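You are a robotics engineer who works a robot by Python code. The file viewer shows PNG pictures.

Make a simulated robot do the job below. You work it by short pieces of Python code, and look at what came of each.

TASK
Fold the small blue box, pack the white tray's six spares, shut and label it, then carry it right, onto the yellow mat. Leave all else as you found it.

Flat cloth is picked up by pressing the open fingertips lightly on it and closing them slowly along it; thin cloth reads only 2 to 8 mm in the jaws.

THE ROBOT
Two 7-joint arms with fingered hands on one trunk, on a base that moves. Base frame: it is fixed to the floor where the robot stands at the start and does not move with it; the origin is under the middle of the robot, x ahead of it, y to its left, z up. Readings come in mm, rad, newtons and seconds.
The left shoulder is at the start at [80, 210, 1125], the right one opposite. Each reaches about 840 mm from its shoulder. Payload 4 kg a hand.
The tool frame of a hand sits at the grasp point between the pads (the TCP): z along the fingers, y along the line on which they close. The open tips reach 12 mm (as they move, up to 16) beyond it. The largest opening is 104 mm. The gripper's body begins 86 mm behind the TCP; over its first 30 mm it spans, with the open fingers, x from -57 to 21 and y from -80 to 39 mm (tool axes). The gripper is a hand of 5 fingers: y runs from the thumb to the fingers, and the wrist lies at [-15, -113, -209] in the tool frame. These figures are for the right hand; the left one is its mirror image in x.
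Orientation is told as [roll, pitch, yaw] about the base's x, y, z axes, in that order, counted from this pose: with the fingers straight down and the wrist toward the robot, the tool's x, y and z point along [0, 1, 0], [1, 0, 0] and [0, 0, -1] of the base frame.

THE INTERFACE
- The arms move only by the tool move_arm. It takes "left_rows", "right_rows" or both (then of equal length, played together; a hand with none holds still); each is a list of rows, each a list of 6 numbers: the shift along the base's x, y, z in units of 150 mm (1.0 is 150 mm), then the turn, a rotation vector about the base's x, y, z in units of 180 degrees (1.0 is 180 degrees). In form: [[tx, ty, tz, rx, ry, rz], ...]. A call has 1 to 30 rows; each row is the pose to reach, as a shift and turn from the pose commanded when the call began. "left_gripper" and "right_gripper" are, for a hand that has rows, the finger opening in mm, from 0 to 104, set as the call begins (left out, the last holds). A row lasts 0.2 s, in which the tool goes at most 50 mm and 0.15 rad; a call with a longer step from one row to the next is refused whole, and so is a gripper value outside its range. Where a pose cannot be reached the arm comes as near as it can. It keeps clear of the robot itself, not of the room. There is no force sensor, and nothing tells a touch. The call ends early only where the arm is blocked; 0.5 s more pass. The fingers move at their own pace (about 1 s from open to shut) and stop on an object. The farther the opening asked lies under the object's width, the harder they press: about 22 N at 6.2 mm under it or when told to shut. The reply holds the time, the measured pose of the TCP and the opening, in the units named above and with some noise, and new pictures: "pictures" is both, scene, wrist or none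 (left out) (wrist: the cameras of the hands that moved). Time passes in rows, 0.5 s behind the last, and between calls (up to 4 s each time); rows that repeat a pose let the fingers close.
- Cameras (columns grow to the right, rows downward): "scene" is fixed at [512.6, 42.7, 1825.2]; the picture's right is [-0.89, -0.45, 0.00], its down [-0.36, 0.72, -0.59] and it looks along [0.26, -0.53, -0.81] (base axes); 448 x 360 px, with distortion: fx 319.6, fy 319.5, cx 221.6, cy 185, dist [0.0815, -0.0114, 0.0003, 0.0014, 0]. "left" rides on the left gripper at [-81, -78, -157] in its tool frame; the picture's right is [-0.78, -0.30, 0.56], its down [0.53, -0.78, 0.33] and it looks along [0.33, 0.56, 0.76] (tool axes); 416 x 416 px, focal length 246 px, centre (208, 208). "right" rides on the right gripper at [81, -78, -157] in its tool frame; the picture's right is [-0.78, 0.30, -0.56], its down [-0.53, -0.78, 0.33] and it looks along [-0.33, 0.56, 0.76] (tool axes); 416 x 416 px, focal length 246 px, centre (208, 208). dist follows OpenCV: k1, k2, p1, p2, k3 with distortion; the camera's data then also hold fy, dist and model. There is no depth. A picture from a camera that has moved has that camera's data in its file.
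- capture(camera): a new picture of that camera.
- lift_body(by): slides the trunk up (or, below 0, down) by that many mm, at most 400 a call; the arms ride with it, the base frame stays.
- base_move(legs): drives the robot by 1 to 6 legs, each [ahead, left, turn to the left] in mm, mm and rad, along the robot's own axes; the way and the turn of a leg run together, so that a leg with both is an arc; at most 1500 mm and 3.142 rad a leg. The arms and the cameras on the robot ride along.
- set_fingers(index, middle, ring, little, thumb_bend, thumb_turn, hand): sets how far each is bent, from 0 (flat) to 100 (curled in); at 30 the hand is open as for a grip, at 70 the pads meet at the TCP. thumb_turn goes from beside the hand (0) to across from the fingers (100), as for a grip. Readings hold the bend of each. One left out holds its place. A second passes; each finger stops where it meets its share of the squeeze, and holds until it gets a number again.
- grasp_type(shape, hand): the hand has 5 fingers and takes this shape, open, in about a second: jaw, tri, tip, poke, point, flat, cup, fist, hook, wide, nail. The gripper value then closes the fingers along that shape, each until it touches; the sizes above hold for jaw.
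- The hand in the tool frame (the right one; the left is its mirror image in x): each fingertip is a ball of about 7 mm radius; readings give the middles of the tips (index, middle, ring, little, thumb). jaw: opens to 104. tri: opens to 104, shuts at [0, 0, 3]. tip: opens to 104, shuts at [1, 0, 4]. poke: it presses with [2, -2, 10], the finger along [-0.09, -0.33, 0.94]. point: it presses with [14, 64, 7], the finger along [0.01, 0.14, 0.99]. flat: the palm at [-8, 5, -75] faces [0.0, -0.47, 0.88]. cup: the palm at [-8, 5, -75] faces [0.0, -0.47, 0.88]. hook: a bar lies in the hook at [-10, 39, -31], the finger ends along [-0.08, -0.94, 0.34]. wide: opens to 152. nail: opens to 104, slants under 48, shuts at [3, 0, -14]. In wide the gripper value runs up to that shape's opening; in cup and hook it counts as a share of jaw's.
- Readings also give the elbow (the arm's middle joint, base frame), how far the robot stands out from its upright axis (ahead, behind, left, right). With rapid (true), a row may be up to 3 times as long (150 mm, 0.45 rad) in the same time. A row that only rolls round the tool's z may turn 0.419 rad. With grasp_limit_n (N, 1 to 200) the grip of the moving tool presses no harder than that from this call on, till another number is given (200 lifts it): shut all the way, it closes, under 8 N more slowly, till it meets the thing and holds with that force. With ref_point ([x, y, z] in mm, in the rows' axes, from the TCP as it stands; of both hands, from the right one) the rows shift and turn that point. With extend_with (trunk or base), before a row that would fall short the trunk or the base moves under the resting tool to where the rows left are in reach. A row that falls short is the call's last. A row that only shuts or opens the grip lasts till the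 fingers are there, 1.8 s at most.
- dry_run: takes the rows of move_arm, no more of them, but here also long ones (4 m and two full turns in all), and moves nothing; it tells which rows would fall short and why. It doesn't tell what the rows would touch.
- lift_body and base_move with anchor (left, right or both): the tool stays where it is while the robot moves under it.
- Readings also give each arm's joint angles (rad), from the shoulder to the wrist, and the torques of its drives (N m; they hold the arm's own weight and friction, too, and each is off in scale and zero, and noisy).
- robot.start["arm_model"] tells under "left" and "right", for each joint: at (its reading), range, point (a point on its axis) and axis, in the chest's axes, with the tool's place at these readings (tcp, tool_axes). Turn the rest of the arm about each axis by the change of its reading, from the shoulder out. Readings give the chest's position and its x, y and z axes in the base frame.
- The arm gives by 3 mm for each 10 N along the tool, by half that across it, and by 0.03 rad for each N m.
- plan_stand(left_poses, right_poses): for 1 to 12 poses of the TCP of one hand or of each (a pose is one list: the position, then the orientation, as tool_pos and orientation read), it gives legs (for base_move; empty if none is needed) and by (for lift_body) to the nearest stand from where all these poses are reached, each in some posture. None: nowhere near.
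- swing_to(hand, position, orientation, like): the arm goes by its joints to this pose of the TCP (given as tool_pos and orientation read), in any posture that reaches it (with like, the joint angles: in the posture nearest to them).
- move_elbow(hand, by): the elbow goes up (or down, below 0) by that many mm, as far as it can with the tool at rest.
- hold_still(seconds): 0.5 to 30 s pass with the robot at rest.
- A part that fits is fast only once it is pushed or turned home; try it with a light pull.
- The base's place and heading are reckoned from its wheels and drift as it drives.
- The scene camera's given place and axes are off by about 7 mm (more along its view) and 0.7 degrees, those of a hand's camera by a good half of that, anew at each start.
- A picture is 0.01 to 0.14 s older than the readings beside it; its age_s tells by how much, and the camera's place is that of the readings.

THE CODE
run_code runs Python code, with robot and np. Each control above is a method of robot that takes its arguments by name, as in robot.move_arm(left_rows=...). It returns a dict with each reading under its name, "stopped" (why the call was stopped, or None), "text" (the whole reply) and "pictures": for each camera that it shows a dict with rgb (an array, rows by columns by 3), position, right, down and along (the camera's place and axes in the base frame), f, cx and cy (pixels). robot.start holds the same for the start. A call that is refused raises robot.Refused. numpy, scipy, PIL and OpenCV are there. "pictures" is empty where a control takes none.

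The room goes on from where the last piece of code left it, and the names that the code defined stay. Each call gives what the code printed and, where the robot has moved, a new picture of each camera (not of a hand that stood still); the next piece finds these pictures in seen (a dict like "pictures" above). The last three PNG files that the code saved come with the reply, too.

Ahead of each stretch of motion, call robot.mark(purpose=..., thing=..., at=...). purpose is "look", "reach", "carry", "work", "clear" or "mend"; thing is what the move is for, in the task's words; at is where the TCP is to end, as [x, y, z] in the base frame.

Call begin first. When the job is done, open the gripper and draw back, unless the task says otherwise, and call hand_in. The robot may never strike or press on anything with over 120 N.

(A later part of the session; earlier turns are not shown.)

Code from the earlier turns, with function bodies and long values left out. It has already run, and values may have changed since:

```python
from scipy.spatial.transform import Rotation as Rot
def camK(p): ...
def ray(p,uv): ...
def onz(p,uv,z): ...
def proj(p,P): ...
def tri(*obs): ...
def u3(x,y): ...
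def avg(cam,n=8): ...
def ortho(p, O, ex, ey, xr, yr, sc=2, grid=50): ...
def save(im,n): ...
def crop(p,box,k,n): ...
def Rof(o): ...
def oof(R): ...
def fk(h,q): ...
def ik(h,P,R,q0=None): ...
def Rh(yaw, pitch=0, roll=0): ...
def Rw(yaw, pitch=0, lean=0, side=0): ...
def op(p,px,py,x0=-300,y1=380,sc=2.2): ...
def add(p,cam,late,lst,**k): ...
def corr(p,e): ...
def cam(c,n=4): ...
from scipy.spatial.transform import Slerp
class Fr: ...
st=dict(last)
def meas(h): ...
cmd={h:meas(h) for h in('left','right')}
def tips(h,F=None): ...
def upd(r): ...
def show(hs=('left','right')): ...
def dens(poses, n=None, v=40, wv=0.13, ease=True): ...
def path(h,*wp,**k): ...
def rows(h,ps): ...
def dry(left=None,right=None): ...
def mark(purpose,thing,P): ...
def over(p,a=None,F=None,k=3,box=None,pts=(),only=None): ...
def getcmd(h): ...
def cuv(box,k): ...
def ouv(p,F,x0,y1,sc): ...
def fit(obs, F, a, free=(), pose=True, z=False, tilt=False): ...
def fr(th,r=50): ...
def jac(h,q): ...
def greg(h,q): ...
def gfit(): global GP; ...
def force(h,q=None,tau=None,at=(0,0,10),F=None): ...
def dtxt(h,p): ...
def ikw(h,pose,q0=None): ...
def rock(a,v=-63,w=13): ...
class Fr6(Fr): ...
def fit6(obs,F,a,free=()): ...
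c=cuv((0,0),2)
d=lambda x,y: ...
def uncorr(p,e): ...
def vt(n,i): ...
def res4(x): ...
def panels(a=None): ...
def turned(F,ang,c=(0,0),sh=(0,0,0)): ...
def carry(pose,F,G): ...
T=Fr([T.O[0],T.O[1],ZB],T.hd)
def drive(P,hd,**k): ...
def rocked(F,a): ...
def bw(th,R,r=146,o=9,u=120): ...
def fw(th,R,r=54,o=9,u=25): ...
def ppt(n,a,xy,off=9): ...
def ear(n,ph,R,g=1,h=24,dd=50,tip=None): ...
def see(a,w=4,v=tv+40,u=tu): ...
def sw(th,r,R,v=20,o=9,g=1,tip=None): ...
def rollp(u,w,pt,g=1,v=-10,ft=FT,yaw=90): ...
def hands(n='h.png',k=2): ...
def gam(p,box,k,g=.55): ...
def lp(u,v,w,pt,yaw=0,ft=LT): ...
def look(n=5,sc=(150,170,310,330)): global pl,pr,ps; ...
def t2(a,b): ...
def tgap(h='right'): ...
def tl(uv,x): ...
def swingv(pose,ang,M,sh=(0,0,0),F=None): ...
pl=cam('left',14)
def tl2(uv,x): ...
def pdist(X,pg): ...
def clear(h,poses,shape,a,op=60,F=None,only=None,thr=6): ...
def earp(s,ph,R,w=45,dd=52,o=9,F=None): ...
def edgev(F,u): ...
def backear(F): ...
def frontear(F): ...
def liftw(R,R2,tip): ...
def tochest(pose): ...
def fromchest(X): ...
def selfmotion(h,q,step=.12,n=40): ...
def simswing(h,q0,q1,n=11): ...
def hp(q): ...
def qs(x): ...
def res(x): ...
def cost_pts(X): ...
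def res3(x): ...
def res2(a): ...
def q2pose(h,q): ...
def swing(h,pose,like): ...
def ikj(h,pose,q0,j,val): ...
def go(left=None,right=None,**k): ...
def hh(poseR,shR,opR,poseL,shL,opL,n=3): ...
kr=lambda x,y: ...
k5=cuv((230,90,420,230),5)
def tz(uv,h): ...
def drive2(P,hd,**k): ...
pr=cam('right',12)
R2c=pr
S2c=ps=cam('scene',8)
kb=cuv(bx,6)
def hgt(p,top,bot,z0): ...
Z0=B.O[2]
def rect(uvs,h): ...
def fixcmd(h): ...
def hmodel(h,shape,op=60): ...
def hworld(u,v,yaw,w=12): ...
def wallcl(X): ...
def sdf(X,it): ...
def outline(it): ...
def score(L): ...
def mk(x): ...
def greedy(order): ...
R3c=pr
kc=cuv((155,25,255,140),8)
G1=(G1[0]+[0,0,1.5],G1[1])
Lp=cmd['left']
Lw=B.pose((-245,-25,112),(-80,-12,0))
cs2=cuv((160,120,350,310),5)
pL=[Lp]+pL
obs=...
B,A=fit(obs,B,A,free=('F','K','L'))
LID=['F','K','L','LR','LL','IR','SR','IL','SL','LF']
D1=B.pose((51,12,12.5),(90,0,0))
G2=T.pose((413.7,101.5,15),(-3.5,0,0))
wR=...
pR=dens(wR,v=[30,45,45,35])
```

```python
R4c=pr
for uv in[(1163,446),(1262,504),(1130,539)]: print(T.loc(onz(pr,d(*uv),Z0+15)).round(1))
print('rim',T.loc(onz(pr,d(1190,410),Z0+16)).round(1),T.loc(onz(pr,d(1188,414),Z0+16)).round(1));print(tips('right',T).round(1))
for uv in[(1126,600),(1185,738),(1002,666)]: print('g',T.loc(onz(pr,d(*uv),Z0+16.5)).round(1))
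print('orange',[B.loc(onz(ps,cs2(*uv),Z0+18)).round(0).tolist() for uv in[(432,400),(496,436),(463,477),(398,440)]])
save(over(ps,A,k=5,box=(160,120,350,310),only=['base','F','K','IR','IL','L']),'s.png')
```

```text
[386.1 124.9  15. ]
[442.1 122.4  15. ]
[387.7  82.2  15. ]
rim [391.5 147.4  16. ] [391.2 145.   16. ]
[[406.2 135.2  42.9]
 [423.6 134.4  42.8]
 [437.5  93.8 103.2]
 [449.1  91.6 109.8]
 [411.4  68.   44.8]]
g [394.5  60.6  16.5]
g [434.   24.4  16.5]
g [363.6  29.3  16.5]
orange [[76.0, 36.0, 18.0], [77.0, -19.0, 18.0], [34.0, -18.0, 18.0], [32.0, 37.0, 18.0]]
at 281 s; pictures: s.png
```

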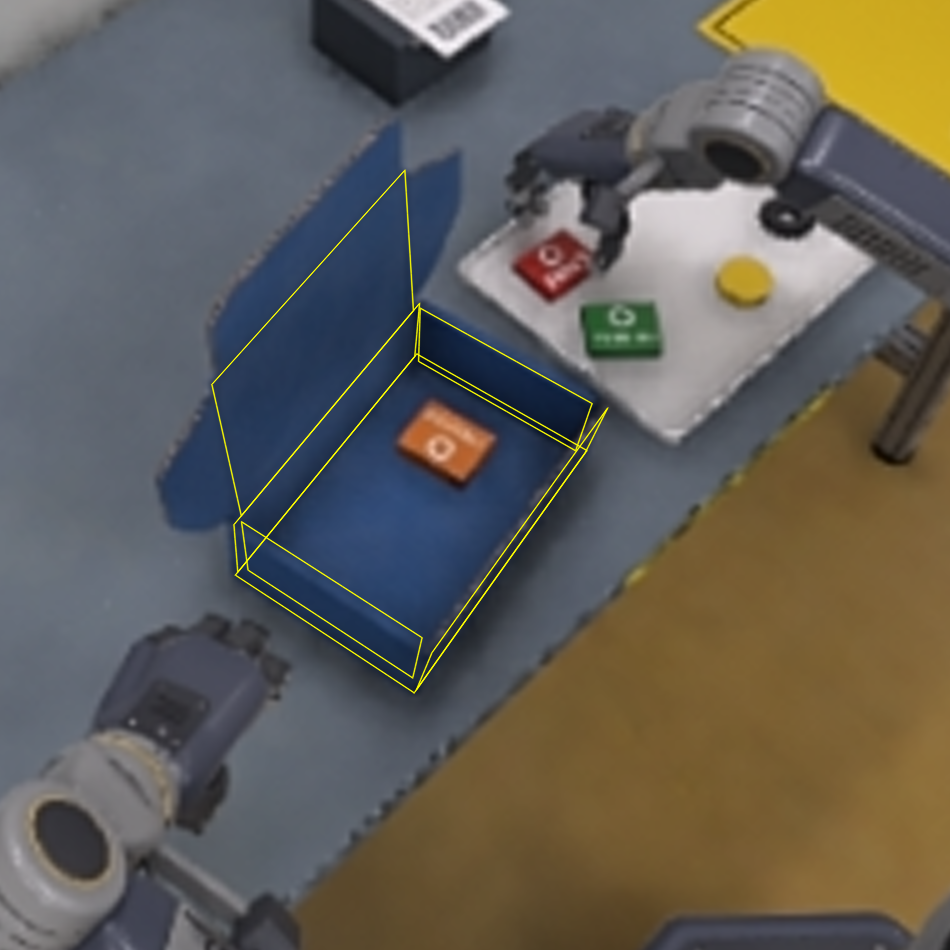

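```python
def carryto(G,D,yawmid=None,via=(150,0),thr=8,op=46):
    Dl=B.loc(D[0]);q=Slerp([0,1],Rot.from_matrix([G[1],D[1]]))
    w=[G,(G[0]+[0,0,48],q(.05).as_matrix()),(B.P(via[0],via[1],104),q(.5).as_matrix()),(B.P(Dl[0]+12,Dl[1]-2,92),q(.95).as_matrix()),(D[0]+[0,0,26],D[1]),D]
    print('clear',clear('right',dens(w,v=8),'tri',A,op=op,thr=thr,only=LID)[:4]);return dens(w,v=[25,45,45,30,13])
def fetch(D,G,via=(115,-5),op=54,top=88):
    Gl=T.loc(G[0]);q=Slerp([0,1],Rot.from_matrix([D[1],G[1]]))
    w=[D,(D[0]+[0,0,62],q(.03).as_matrix()),(B.P(via[0],via[1],100),q(.45).as_matrix()),(T.P(Gl[0]-22,Gl[1]-8,top),q(.9).as_matrix()),(G[0]+[0,0,28],G[1]),G]
    print('clear',clear('right',dens(w,v=8),'tri',A,op=op,thr=6,only=LID)[:4]);return dens(w,v=[30,45,45,32,14])
G2=T.pose((414,100.3,15),(-3,0,0))
mark('reach','red spare',G2[0]);go(right=path('right',G2,v=14));print(force('right'),T.loc(meas('right')[0]).round(1))
D2=B.pose((-67,4,12.5),(0,0,0));p=carryto(G2,D2,via=(130,-5));print(len(p),dtxt('right',p))
```

```text
[ 1.5  0.3 -2.7] [412.9  99.9  14.3]
clear []
15 every row is in reach
at 282 s; pictures: scene, right
```

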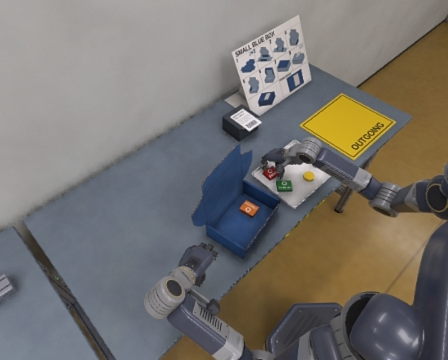

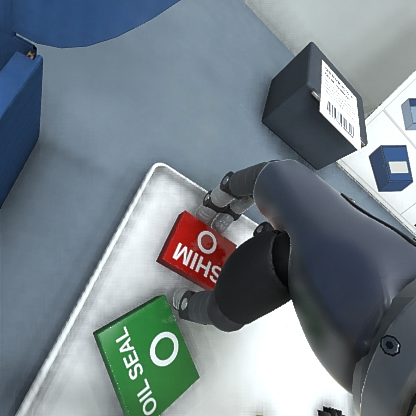

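```python
print(hh(D2,'tri',54,meas('left'),'jaw',56,1))
mark('carry','red spare',D2[0]);go(right=[G2]*2+p,rg=34);g=st['right_finger_gap'];print(g,force('right'),B.loc(meas('right')[0]).round(1))
assert 35<g<46
G3=T.pose((399.7,26.8,15),(-43,0,0));p=fetch(D2,G3);print(len(p),dtxt('right',p))
mark('reach','green spare',G3[0]);go(right=[D2]+p,rg=55);print(force('right'),T.loc(meas('right')[0]).round(1))
look(3,sc=(160,120,350,310))
```

```text
[(46.0, 'cam', 'ipip')]
38.0 [ 0.1  2.  -4.9] [-67.4   2.7  12.3]
clear []
16 every row is in reach
[ 1.3  0.  -2.8] [400.2  27.8  14.4]
at 290 s; pictures: scene, right, h.png, s.png
```

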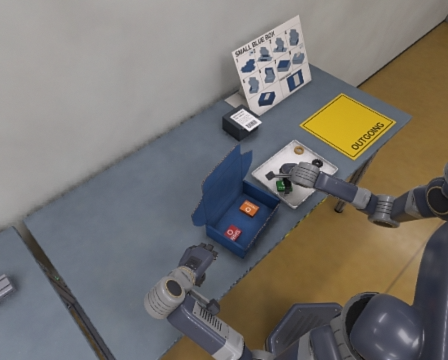

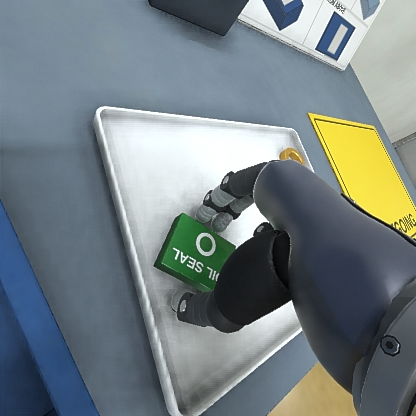

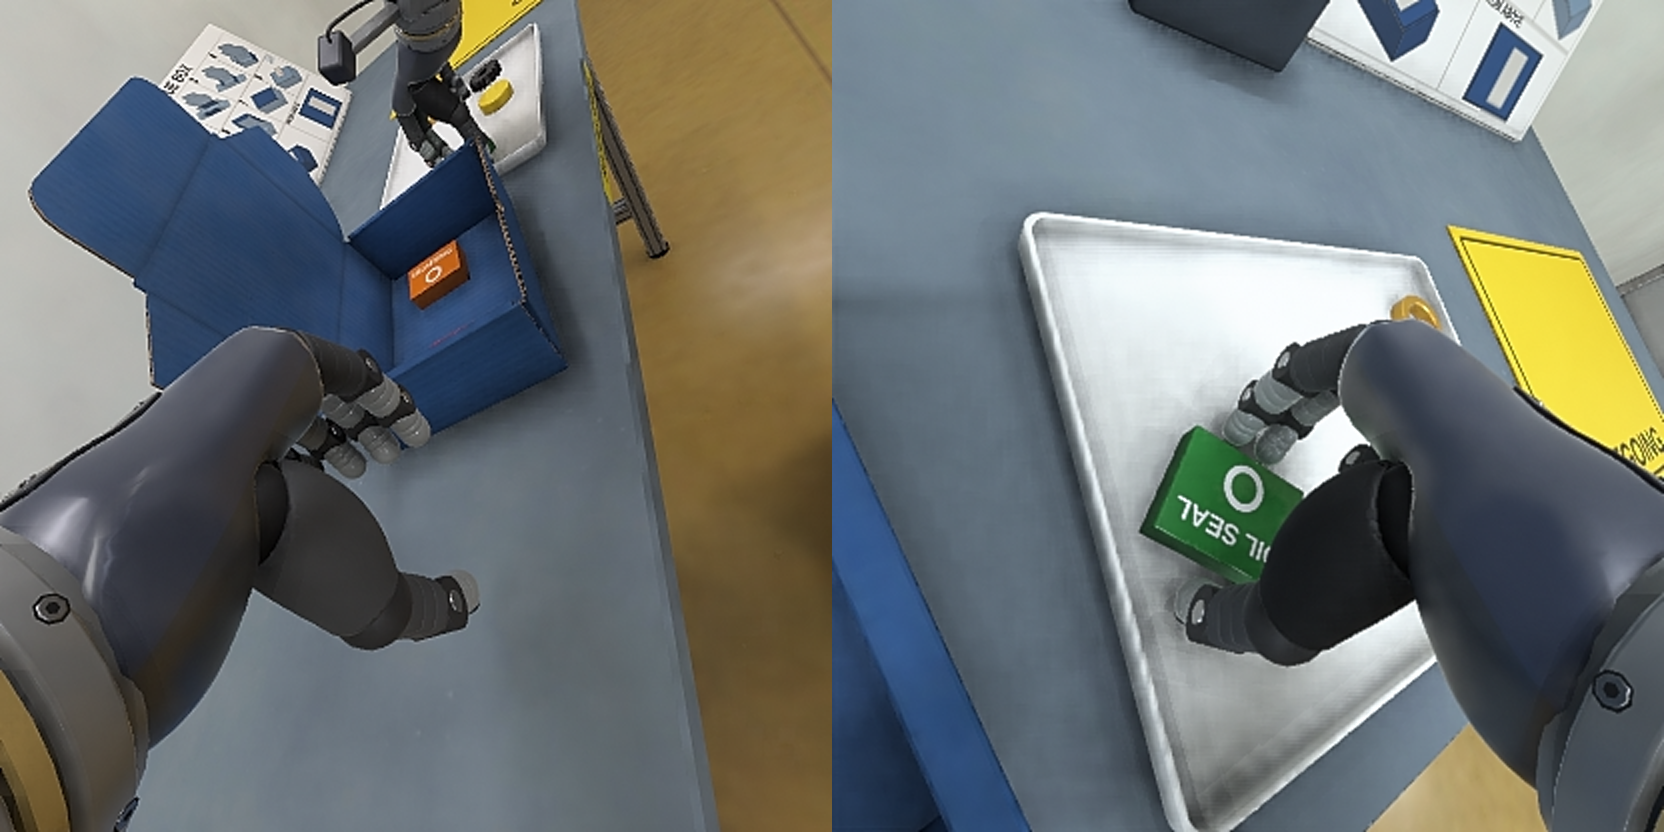

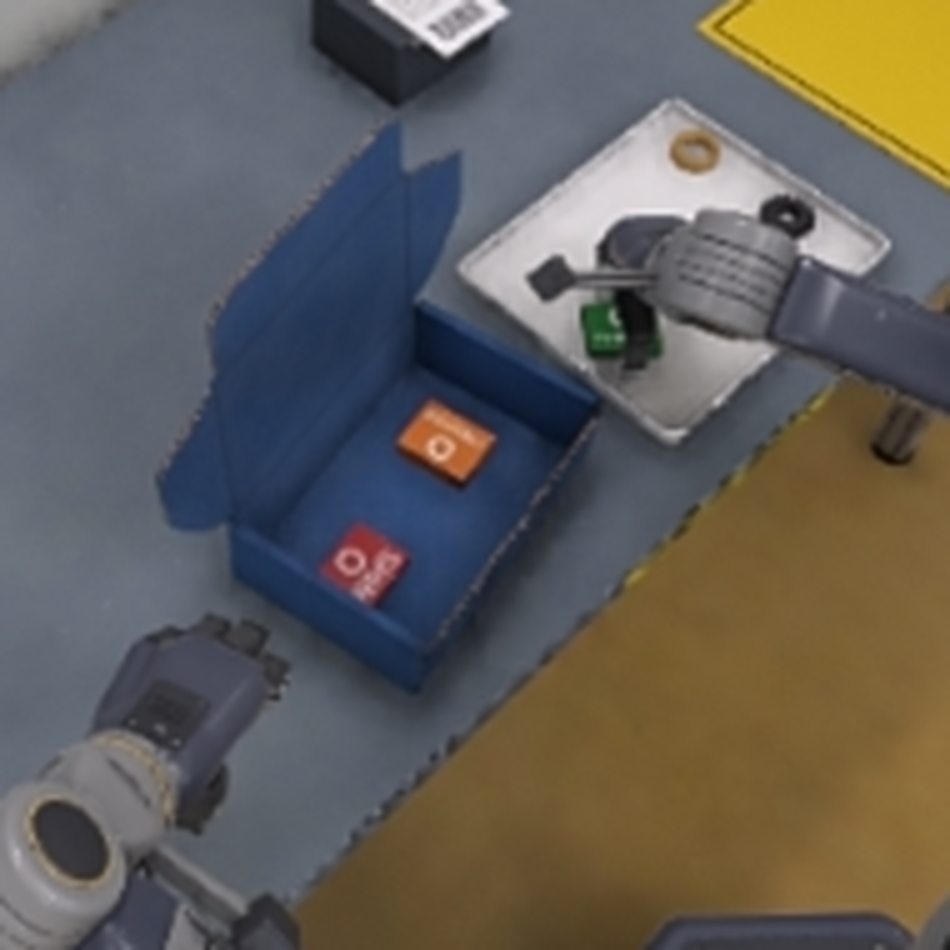

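```python
print('red',[B.loc(onz(ps,cs2(*uv),Z0+13)).round(0).tolist() for uv in[(361,522),(410,560)]])
D3=B.pose((-3.5,4,12.5),(0,0,0));p=carryto(G3,D3,via=(130,-15));print(len(p),dtxt('right',p))
mark('carry','green spare',D3[0]);go(right=[G3]*2+p,rg=34);g=st['right_finger_gap'];print(g,force('right'),B.loc(meas('right')[0]).round(1))
assert 35<g<46 and force('right')[2]>-12
G4=T.pose((506.3,-7.8,14.3),(62,0,0));p=fetch(D3,G4,via=(130,-30));print(len(p),dtxt('right',p))
mark('reach','yellow spare',G4[0]);go(right=[D3]+p,rg=54);print(force('right'),T.loc(meas('right')[0]).round(1))
look(3,sc=(160,120,350,310))
```

```text
red [[-36.0, 22.0, 13.0], [-41.0, -22.0, 13.0]]
clear []
13 every row is in reach
38.4 [ 0.7 -0.7 -5.5] [-5.6  2.8 13.4]
clear []
15 every row is in reach
[ 1.3 -1.7 -3.9] [505.5  -6.4  14.6]
at 299 s; pictures: scene, right, h.png, s.png
```

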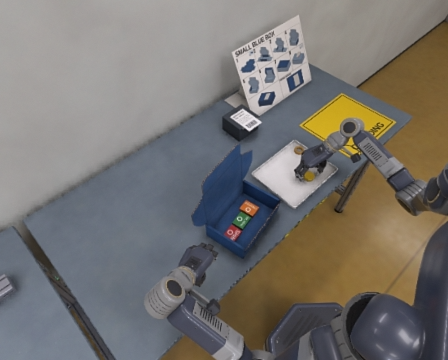

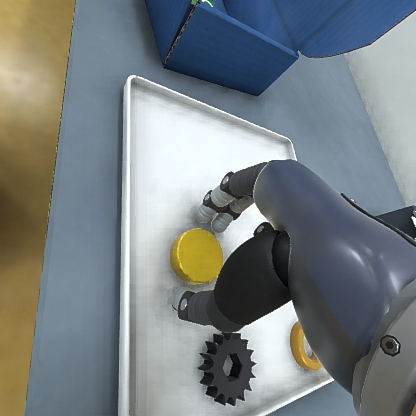

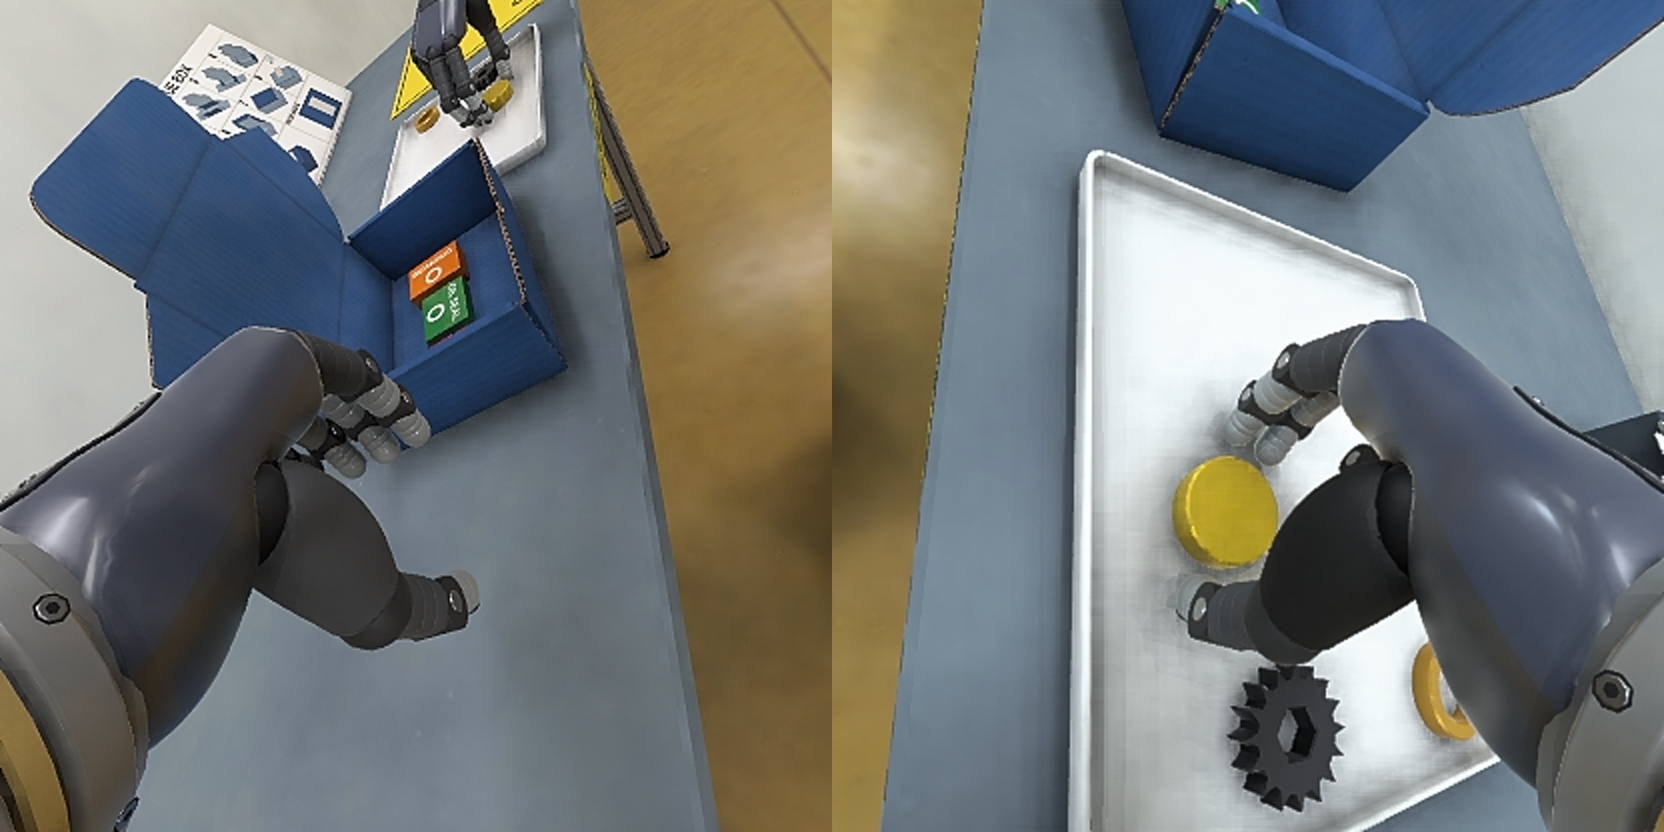

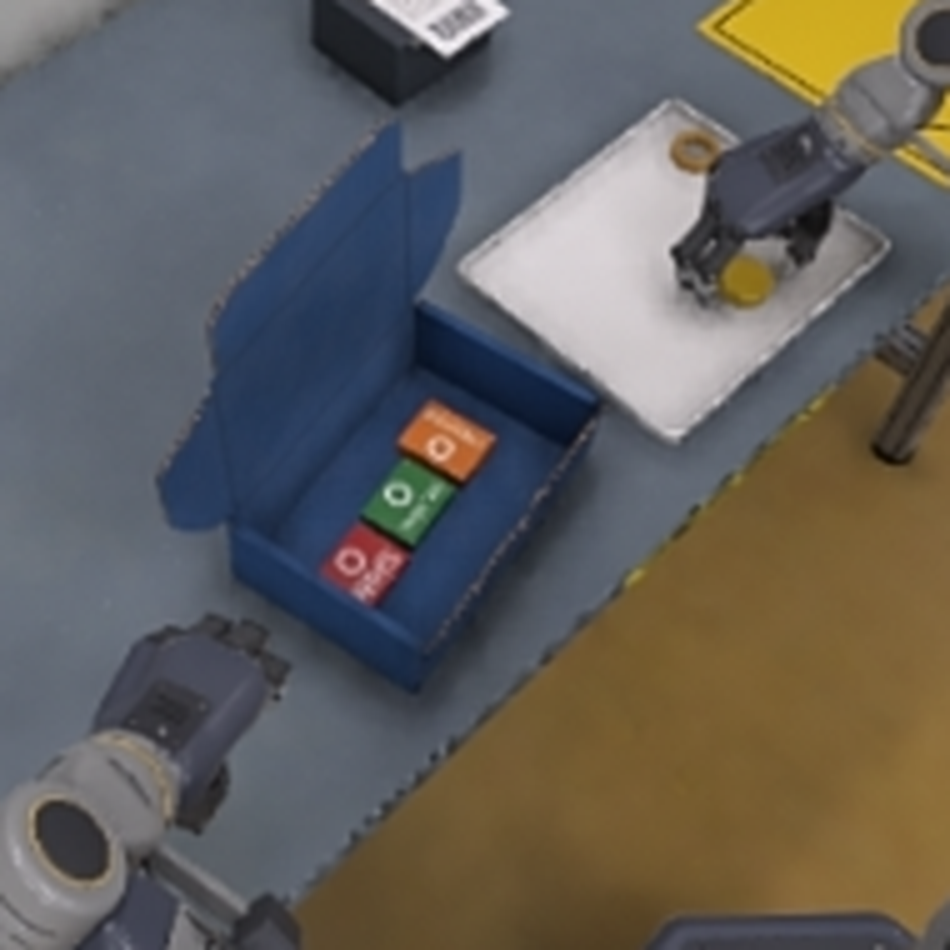

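```python
X=onz(pr,d(1233,510),Z0+13.5);P,R=meas('right');print(T.loc(X).round(1),(R.T@(X-P)).round(1))
print('gear',T.loc(tri((pr,d(1297,735)),(R3c,d(1213,772)))[0]).round(1),T.loc(onz(pr,d(1297,735),Z0+13)).round(1),T.loc(onz(R3c,d(1213,772),Z0+13)).round(1))
print('gear dia',np.linalg.norm(onz(pr,d(1292,664),Z0+13)-onz(pr,d(1297,808),Z0+13)).round(1),'yel',np.linalg.norm(onz(pr,d(1228,457),Z0+13.5)-onz(pr,d(1233,562),Z0+13.5)).round(1))
print('ring',T.loc(onz(R2c,kb(1112,519),Z0+12)).round(1),T.loc(onz(S2c,k5(344,300),Z0+12)).round(1),T.loc(onz(ps,cs2(695,149),Z0+12)).round(1))
print('rim',[T.loc(onz(pr,d(*uv),Z0+16.5)).round(1).tolist() for uv in[(1400,822),(1490,768),(1092,700)]])
obs=[(pr,'base',1,d(1161,136)),(pr,'base',2,d(1349,191)),(pr,'K',2,d(1428,104))]
_=fit(obs,B,A)
```

```text
[507.5  -9.8  13.5] [ 2.1 -3.3  1.1]
gear [585.9   9.3   9.6] [585.8   7.5  13. ] [583.2   7.5  13. ]
gear dia 42.4 yel 40.2
ring [589.4 104.8  12. ] [586.2 103.4  12. ] [587.6 103.6  12. ]
rim [[621.3, 46.3, 16.5], [619.7, 106.2, 16.5], [560.8, -64.7, 16.5]]
shift [-2.1 -1.3  0.   1.3] T [177.6  27.6   0. ] 12.1 {} res [ 1.1 -0.3 -0.7 -1.2 -1.8  2.1]
at 299 s; pictures: none, as the robot has not moved
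```

```python
D4=B.pose((-40,-44,12.2),(90,0,0));p=carryto(G4,D4,via=(150,-55));print(len(p),dtxt('right',p),hh(D4,'tri',54,meas('left'),'jaw',56,1))
mark('carry','yellow spare',D4[0]);go(right=[G4]*2+p,rg=31);g=st['right_finger_gap'];print(g,force('right'),B.loc(meas('right')[0]).round(1))
assert 32<g<46 and force('right')[2]>-12
G5=T.pose((584.3,7.3,14.3),(25,0,0));p=fetch(D4,G5,via=(150,-50),top=80);print(len(p),dtxt('right',p))
mark('reach','black gear spare',G5[0]);go(right=[D4]+p,rg=53);print(force('right'),T.loc(meas('right')[0]).round(1))
look(3,sc=(160,120,350,310))
```

```text
clear []
17 every row is in reach [(126.6, 'mpip', 'itip')]
35.3 [ 1.2  0.5 -2.1] [-41.7 -44.6  13.5]
clear []
18 every row is in reach
[ 1.2  0.3 -3.6] [584.6   7.4  15. ]
at 308 s; pictures: scene, right, h.png, s.png
```

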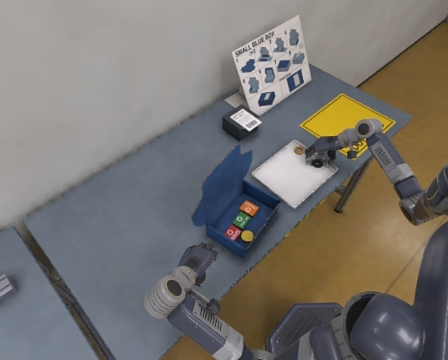

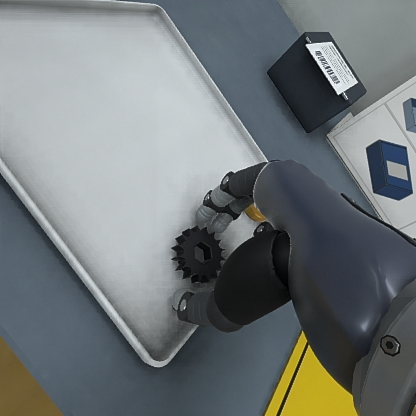

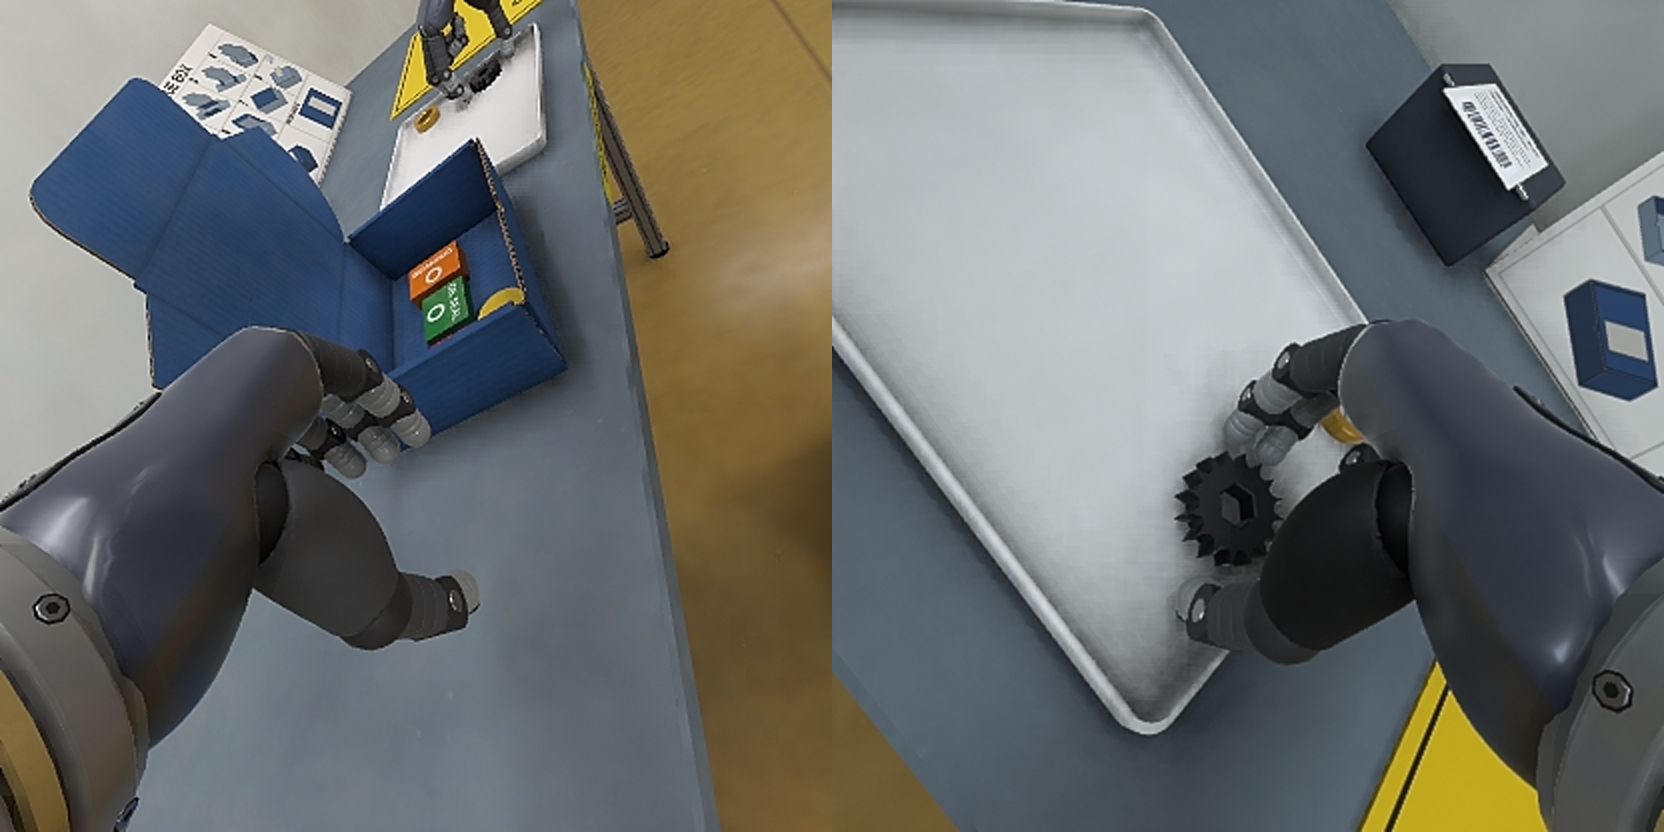

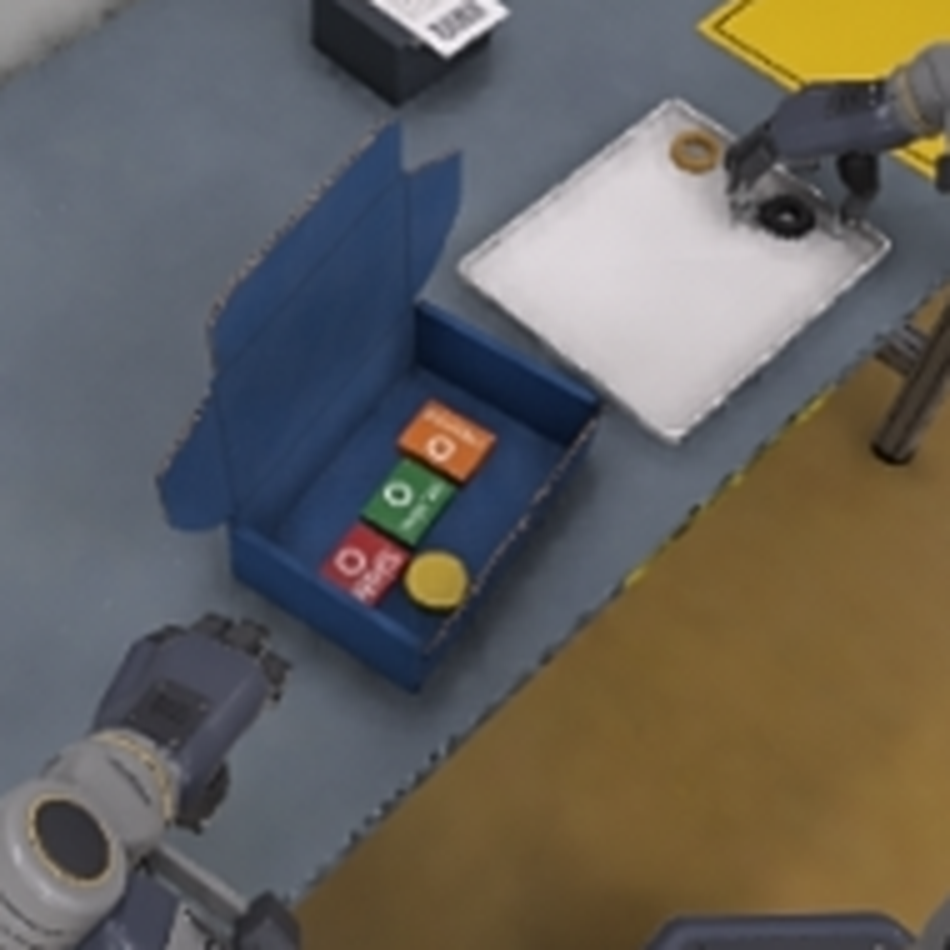

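```python
print('yel',B.loc(onz(ps,cs2(437,578),Z0+12)).round(0))
D5a=B.pose((22,-44,14),(90,0,0));D5=B.pose((-13,-44,12.2),(90,0,0))
p=carryto(G5,D5a,via=(170,-55))+dens([D5a,B.pose((-10,-44,13.6),(90,0,0)),D5],v=[12,4]);print(len(p),dtxt('right',p))
mark('carry','black gear spare',D5[0]);go(right=[G5]*2+p,rg=31);g=st['right_finger_gap'];print(g,force('right'),B.loc(meas('right')[0]).round(1))
assert 32<g<46 and force('right')[2]>-12
G6=T.pose((589.5,103.5,14.3),(22,0,0));p=fetch(D5,G6,via=(150,-40),top=80);p=p[:-2];print(len(p),dtxt('right',p),T.loc(p[-1][0]))
mark('reach','brass ring spare',G6[0]);go(right=[D5]+p,rg=49);print(force('right'),T.loc(meas('right')[0]).round(1))
look(4,sc=(160,120,350,310))
```

```text
yel [-41. -44.  12.]
clear []
23 every row is in reach
35.2 [-1.2  0.2 -1.9] [-13.1 -43.1  13.7]
clear []
15 every row is in reach [589.5  103.5   38.74]
[ 0.5 -1.3  0.9] [590.4 102.9  36.5]
at 319 s; pictures: scene, right, h.png, s.png
```

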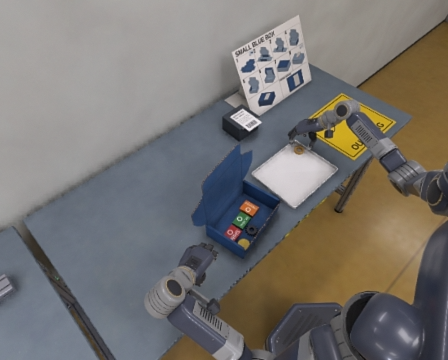

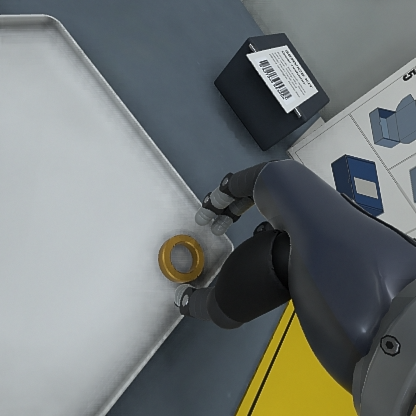

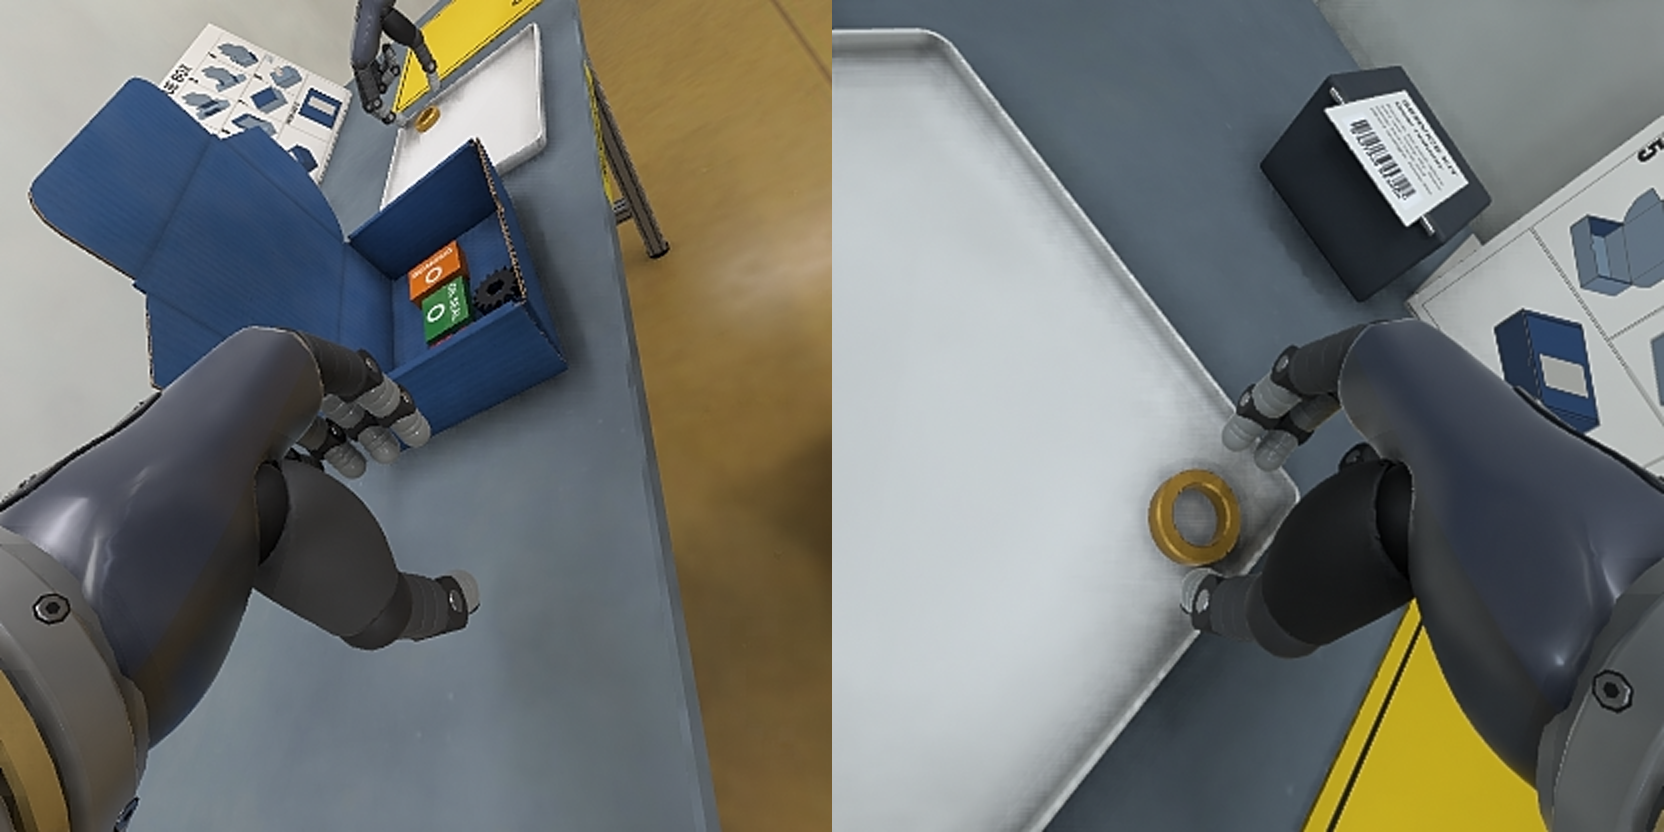

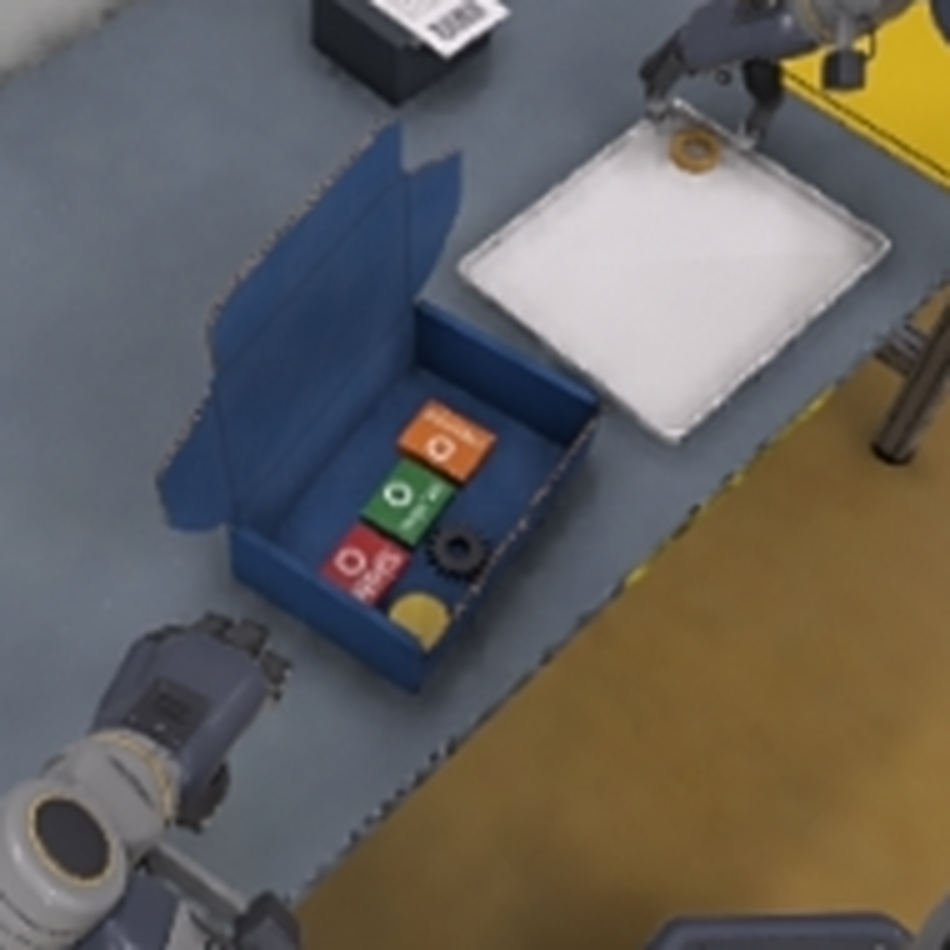

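```python
R5c=pr
print('ring',T.loc(onz(pr,d(1201,515),Z0+12.5)).round(1),np.linalg.norm(onz(pr,d(1198,470),Z0+12.5)-onz(pr,d(1203,558),Z0+12.5)).round(1))
print('rim',[T.loc(onz(pr,d(*uv),Z0+16.5)).round(1).tolist() for uv in[(1222,405),(1290,490),(1255,558),(1170,665)]]);print(tips('right',T).round(1)[[0,1,4]])
print('yel',B.loc(onz(ps,cs2(418,620),Z0+12)).round(0),'gear',B.loc(onz(ps,cs2(459,548),Z0+11)).round(0))
for n,a,b in[('lab FL',(1325,109),(325,537)),('lab FR',(1408,228),(608,700)),('lab BL',(1403,90),(335,213)),('lab BR',(1469,181),(583,385)),('disp FL top',(1320,83),(248,392)),('disp FL bot',(1260,166),(97,625)),('disp FR bot',(1359,301),(484,830)),('roll L',(1334,92),(285,435)),('roll R',(1432,233),(632,642))]:
    X,e=tri((pr,d(*a)),(R2c,kc(*b)));print(n,T.loc(X).round(1),e)
save(gam(pr,(205,20,345,160),7,.5),'a.png')
```

```text
ring [586.9 102.6  12.5] 37.0
rim [[557.1, 144.9, 16.5], [608.7, 145.3, 16.5], [616.0, 107.4, 16.5], [615.8, 53.2, 16.5]]
[[571.6 128.7  32.2]
 [586.2 136.3  31.6]
 [602.9  73.2  33.2]]
yel [-75. -51.  12.] gear [-13. -44.  11.]
lab FL [468.7 279.8  73.8] [0.2, 0.2]
lab FR [545.8 280.7  73.1] [0.7, 0.7]
lab BL [470.2 392.7  75.7] [1.9, 1.9]
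lab BR [546.  393.2  76.1] [0.9, 0.9]
disp FL top [449.2 311.2  70.3] [3.9, 3.9]
disp FL bot [449.8 313.1   2.3] [1.1, 1.1]
disp FR bot [564.3 311.5   2.6] [0.7, 0.7]
roll L [459.2 306.4  72.5] [0.9, 0.9]
roll R [557.  309.   71.1] [1.5, 1.5]
at 319 s; pictures: a.png
```

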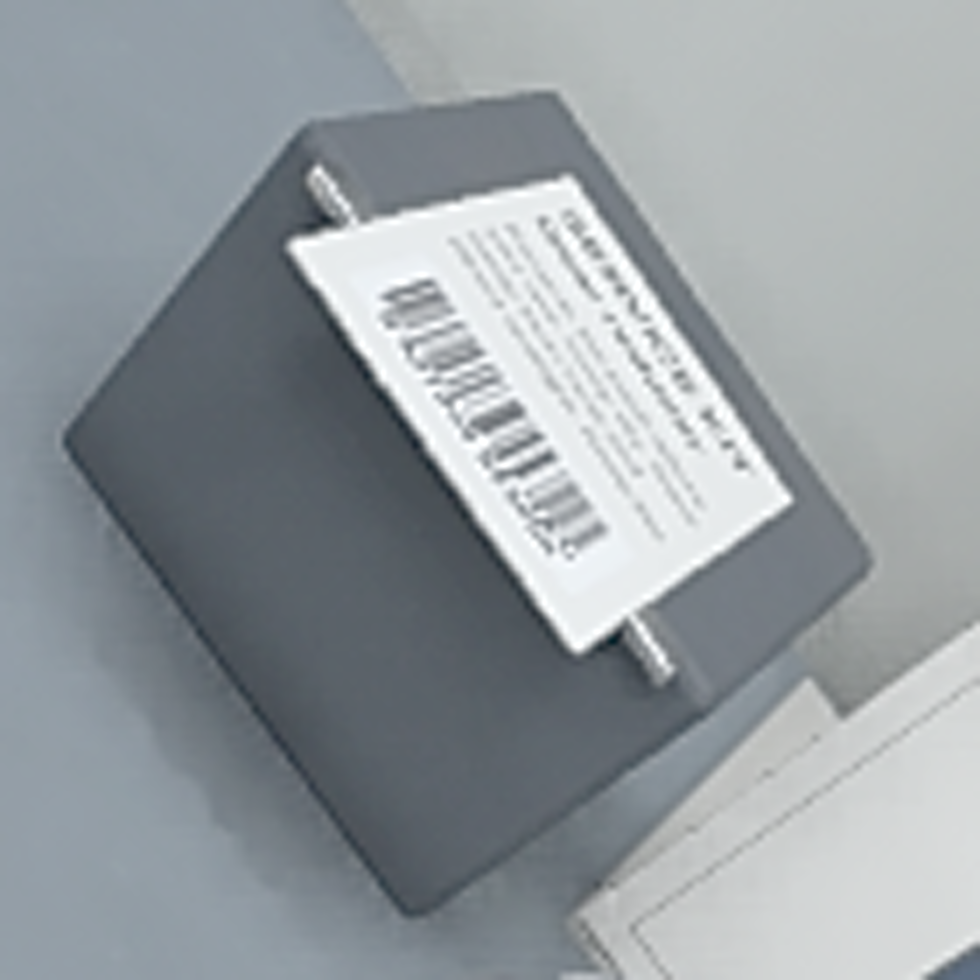

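```python
G6=T.pose((586.3,100.3,14.6),(22,0,0))
go(right=path('right',T.pose((586.3,100.3,27),(22,0,0)),G6,v=13));print(force('right'),T.loc(meas('right')[0]).round(1))
D6=B.pose((49,-42,12.2),(90,0,0));p=carryto(G6,D6,via=(200,-35));print(len(p),dtxt('right',p))
mark('carry','brass ring spare',D6[0]);go(right=[G6]*2+p,rg=28);g=st['right_finger_gap'];print(g,force('right'),B.loc(meas('right')[0]).round(1))
look(6,sc=(160,120,350,310))
```

```text
[ 1.  -0.2 -0.8] [586.4  99.8  14.1]
clear []
19 every row is in reach
32.6 [ 1.8  0.4 -1.5] [ 46.1 -43.1  12.7]
at 324 s; pictures: scene, right, h.png, s.png
```

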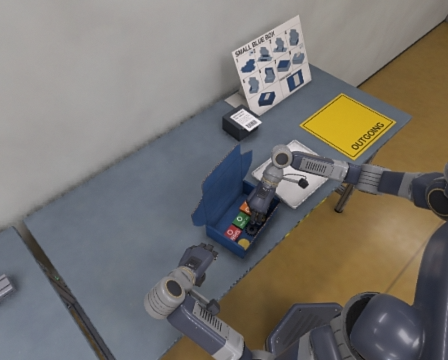

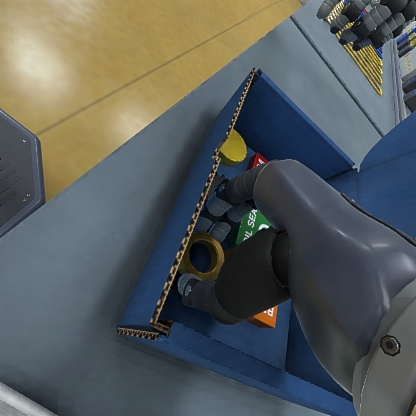

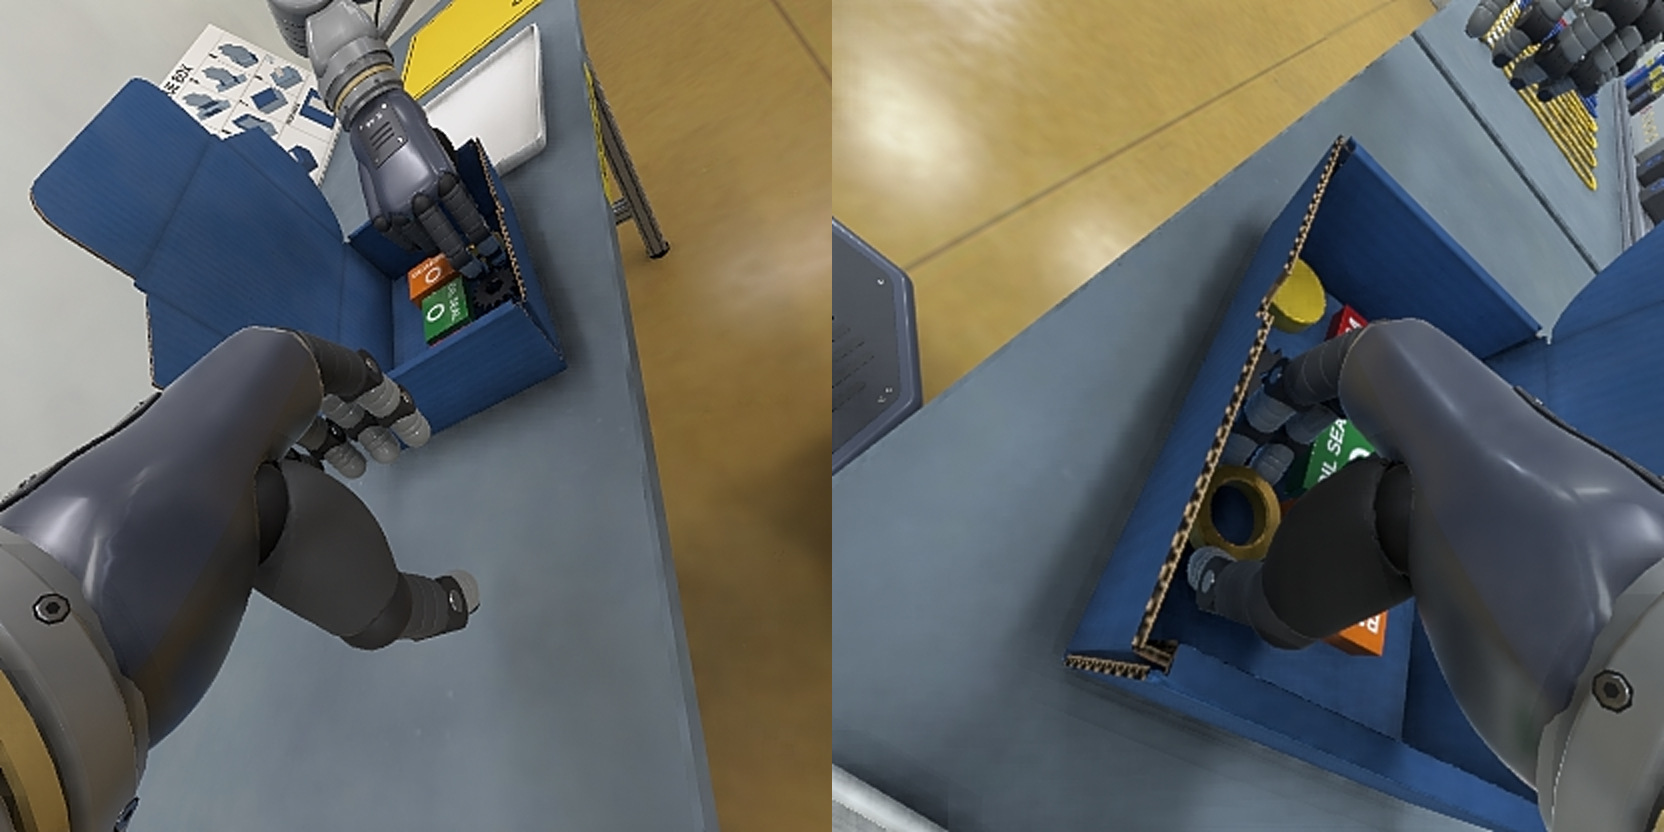

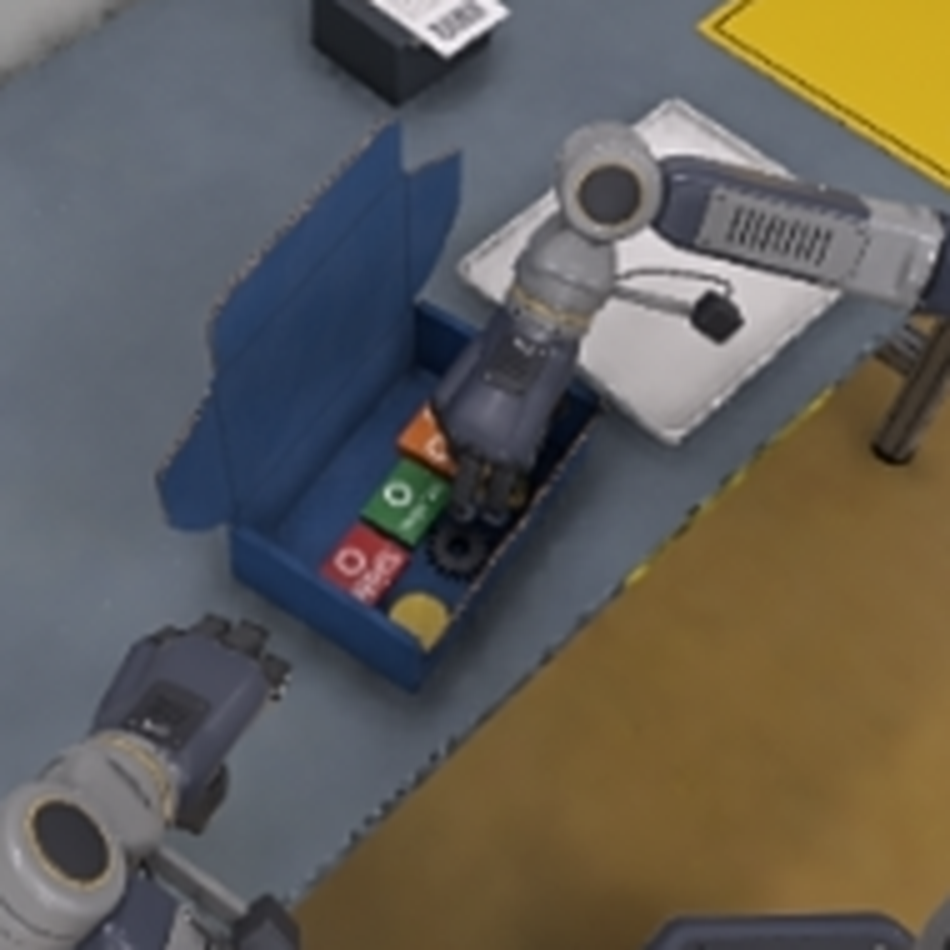

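```python
bb=(195,50,285,190);im=gam(pr,bb,7,.55);save(im,'a.png');kk=cuv(bb,7)
obs=[(pr,'base',1,d(1066,660)),(pr,'base',(0,1),d(1240,290)),(pr,'F',3,d(1341,138)),(pr,'F',2,d(1137,648)),(pr,'K',3,d(1549,341)),(pl,'base',0,c(565,366)),(pl,'F',2,c(478,140)),(pl,'L',3,c(133,284)),(pl,'F',3,c(525,300))]
Bn,An=fit(obs,B,A,free=('F','K','L'),z=True)
print('yel',Bn.loc(onz(pr,d(1293,290),Z0+12.5)).round(1),Bn.loc(onz(ps,cs2(418,620),Z0+12.5)).round(1))
cir=[(-74+20*np.cos(t),-49+20*np.sin(t),12.5) for t in np.linspace(0,6.28,16)]
save(np.hstack([over(pr,An,F=Bn,k=7,box=bb,pts=cir,only=['base','F']),over(ps,An,F=Bn,k=14,box=(222,200,282,270),pts=cir,only=['base','F'])]),'b.png')
```

```text
shift [-1.1 -1.4  1.1 -0.2] T [178.5  27.8   1.1] 10.7 {'F': 85.5, 'K': 82.7, 'L': 4.6} res [-0.   0.2  0.2 -0.2  0.4  0.5 -0.6 -1.2  0.8  0.1  0.5 -1.  -1.8  0.3  0.3 -0.2 -1.4]
yel [-77.1 -51.7  11.4] [-74.2 -49.7  11.4]
at 324 s; pictures: a.png, b.png
```

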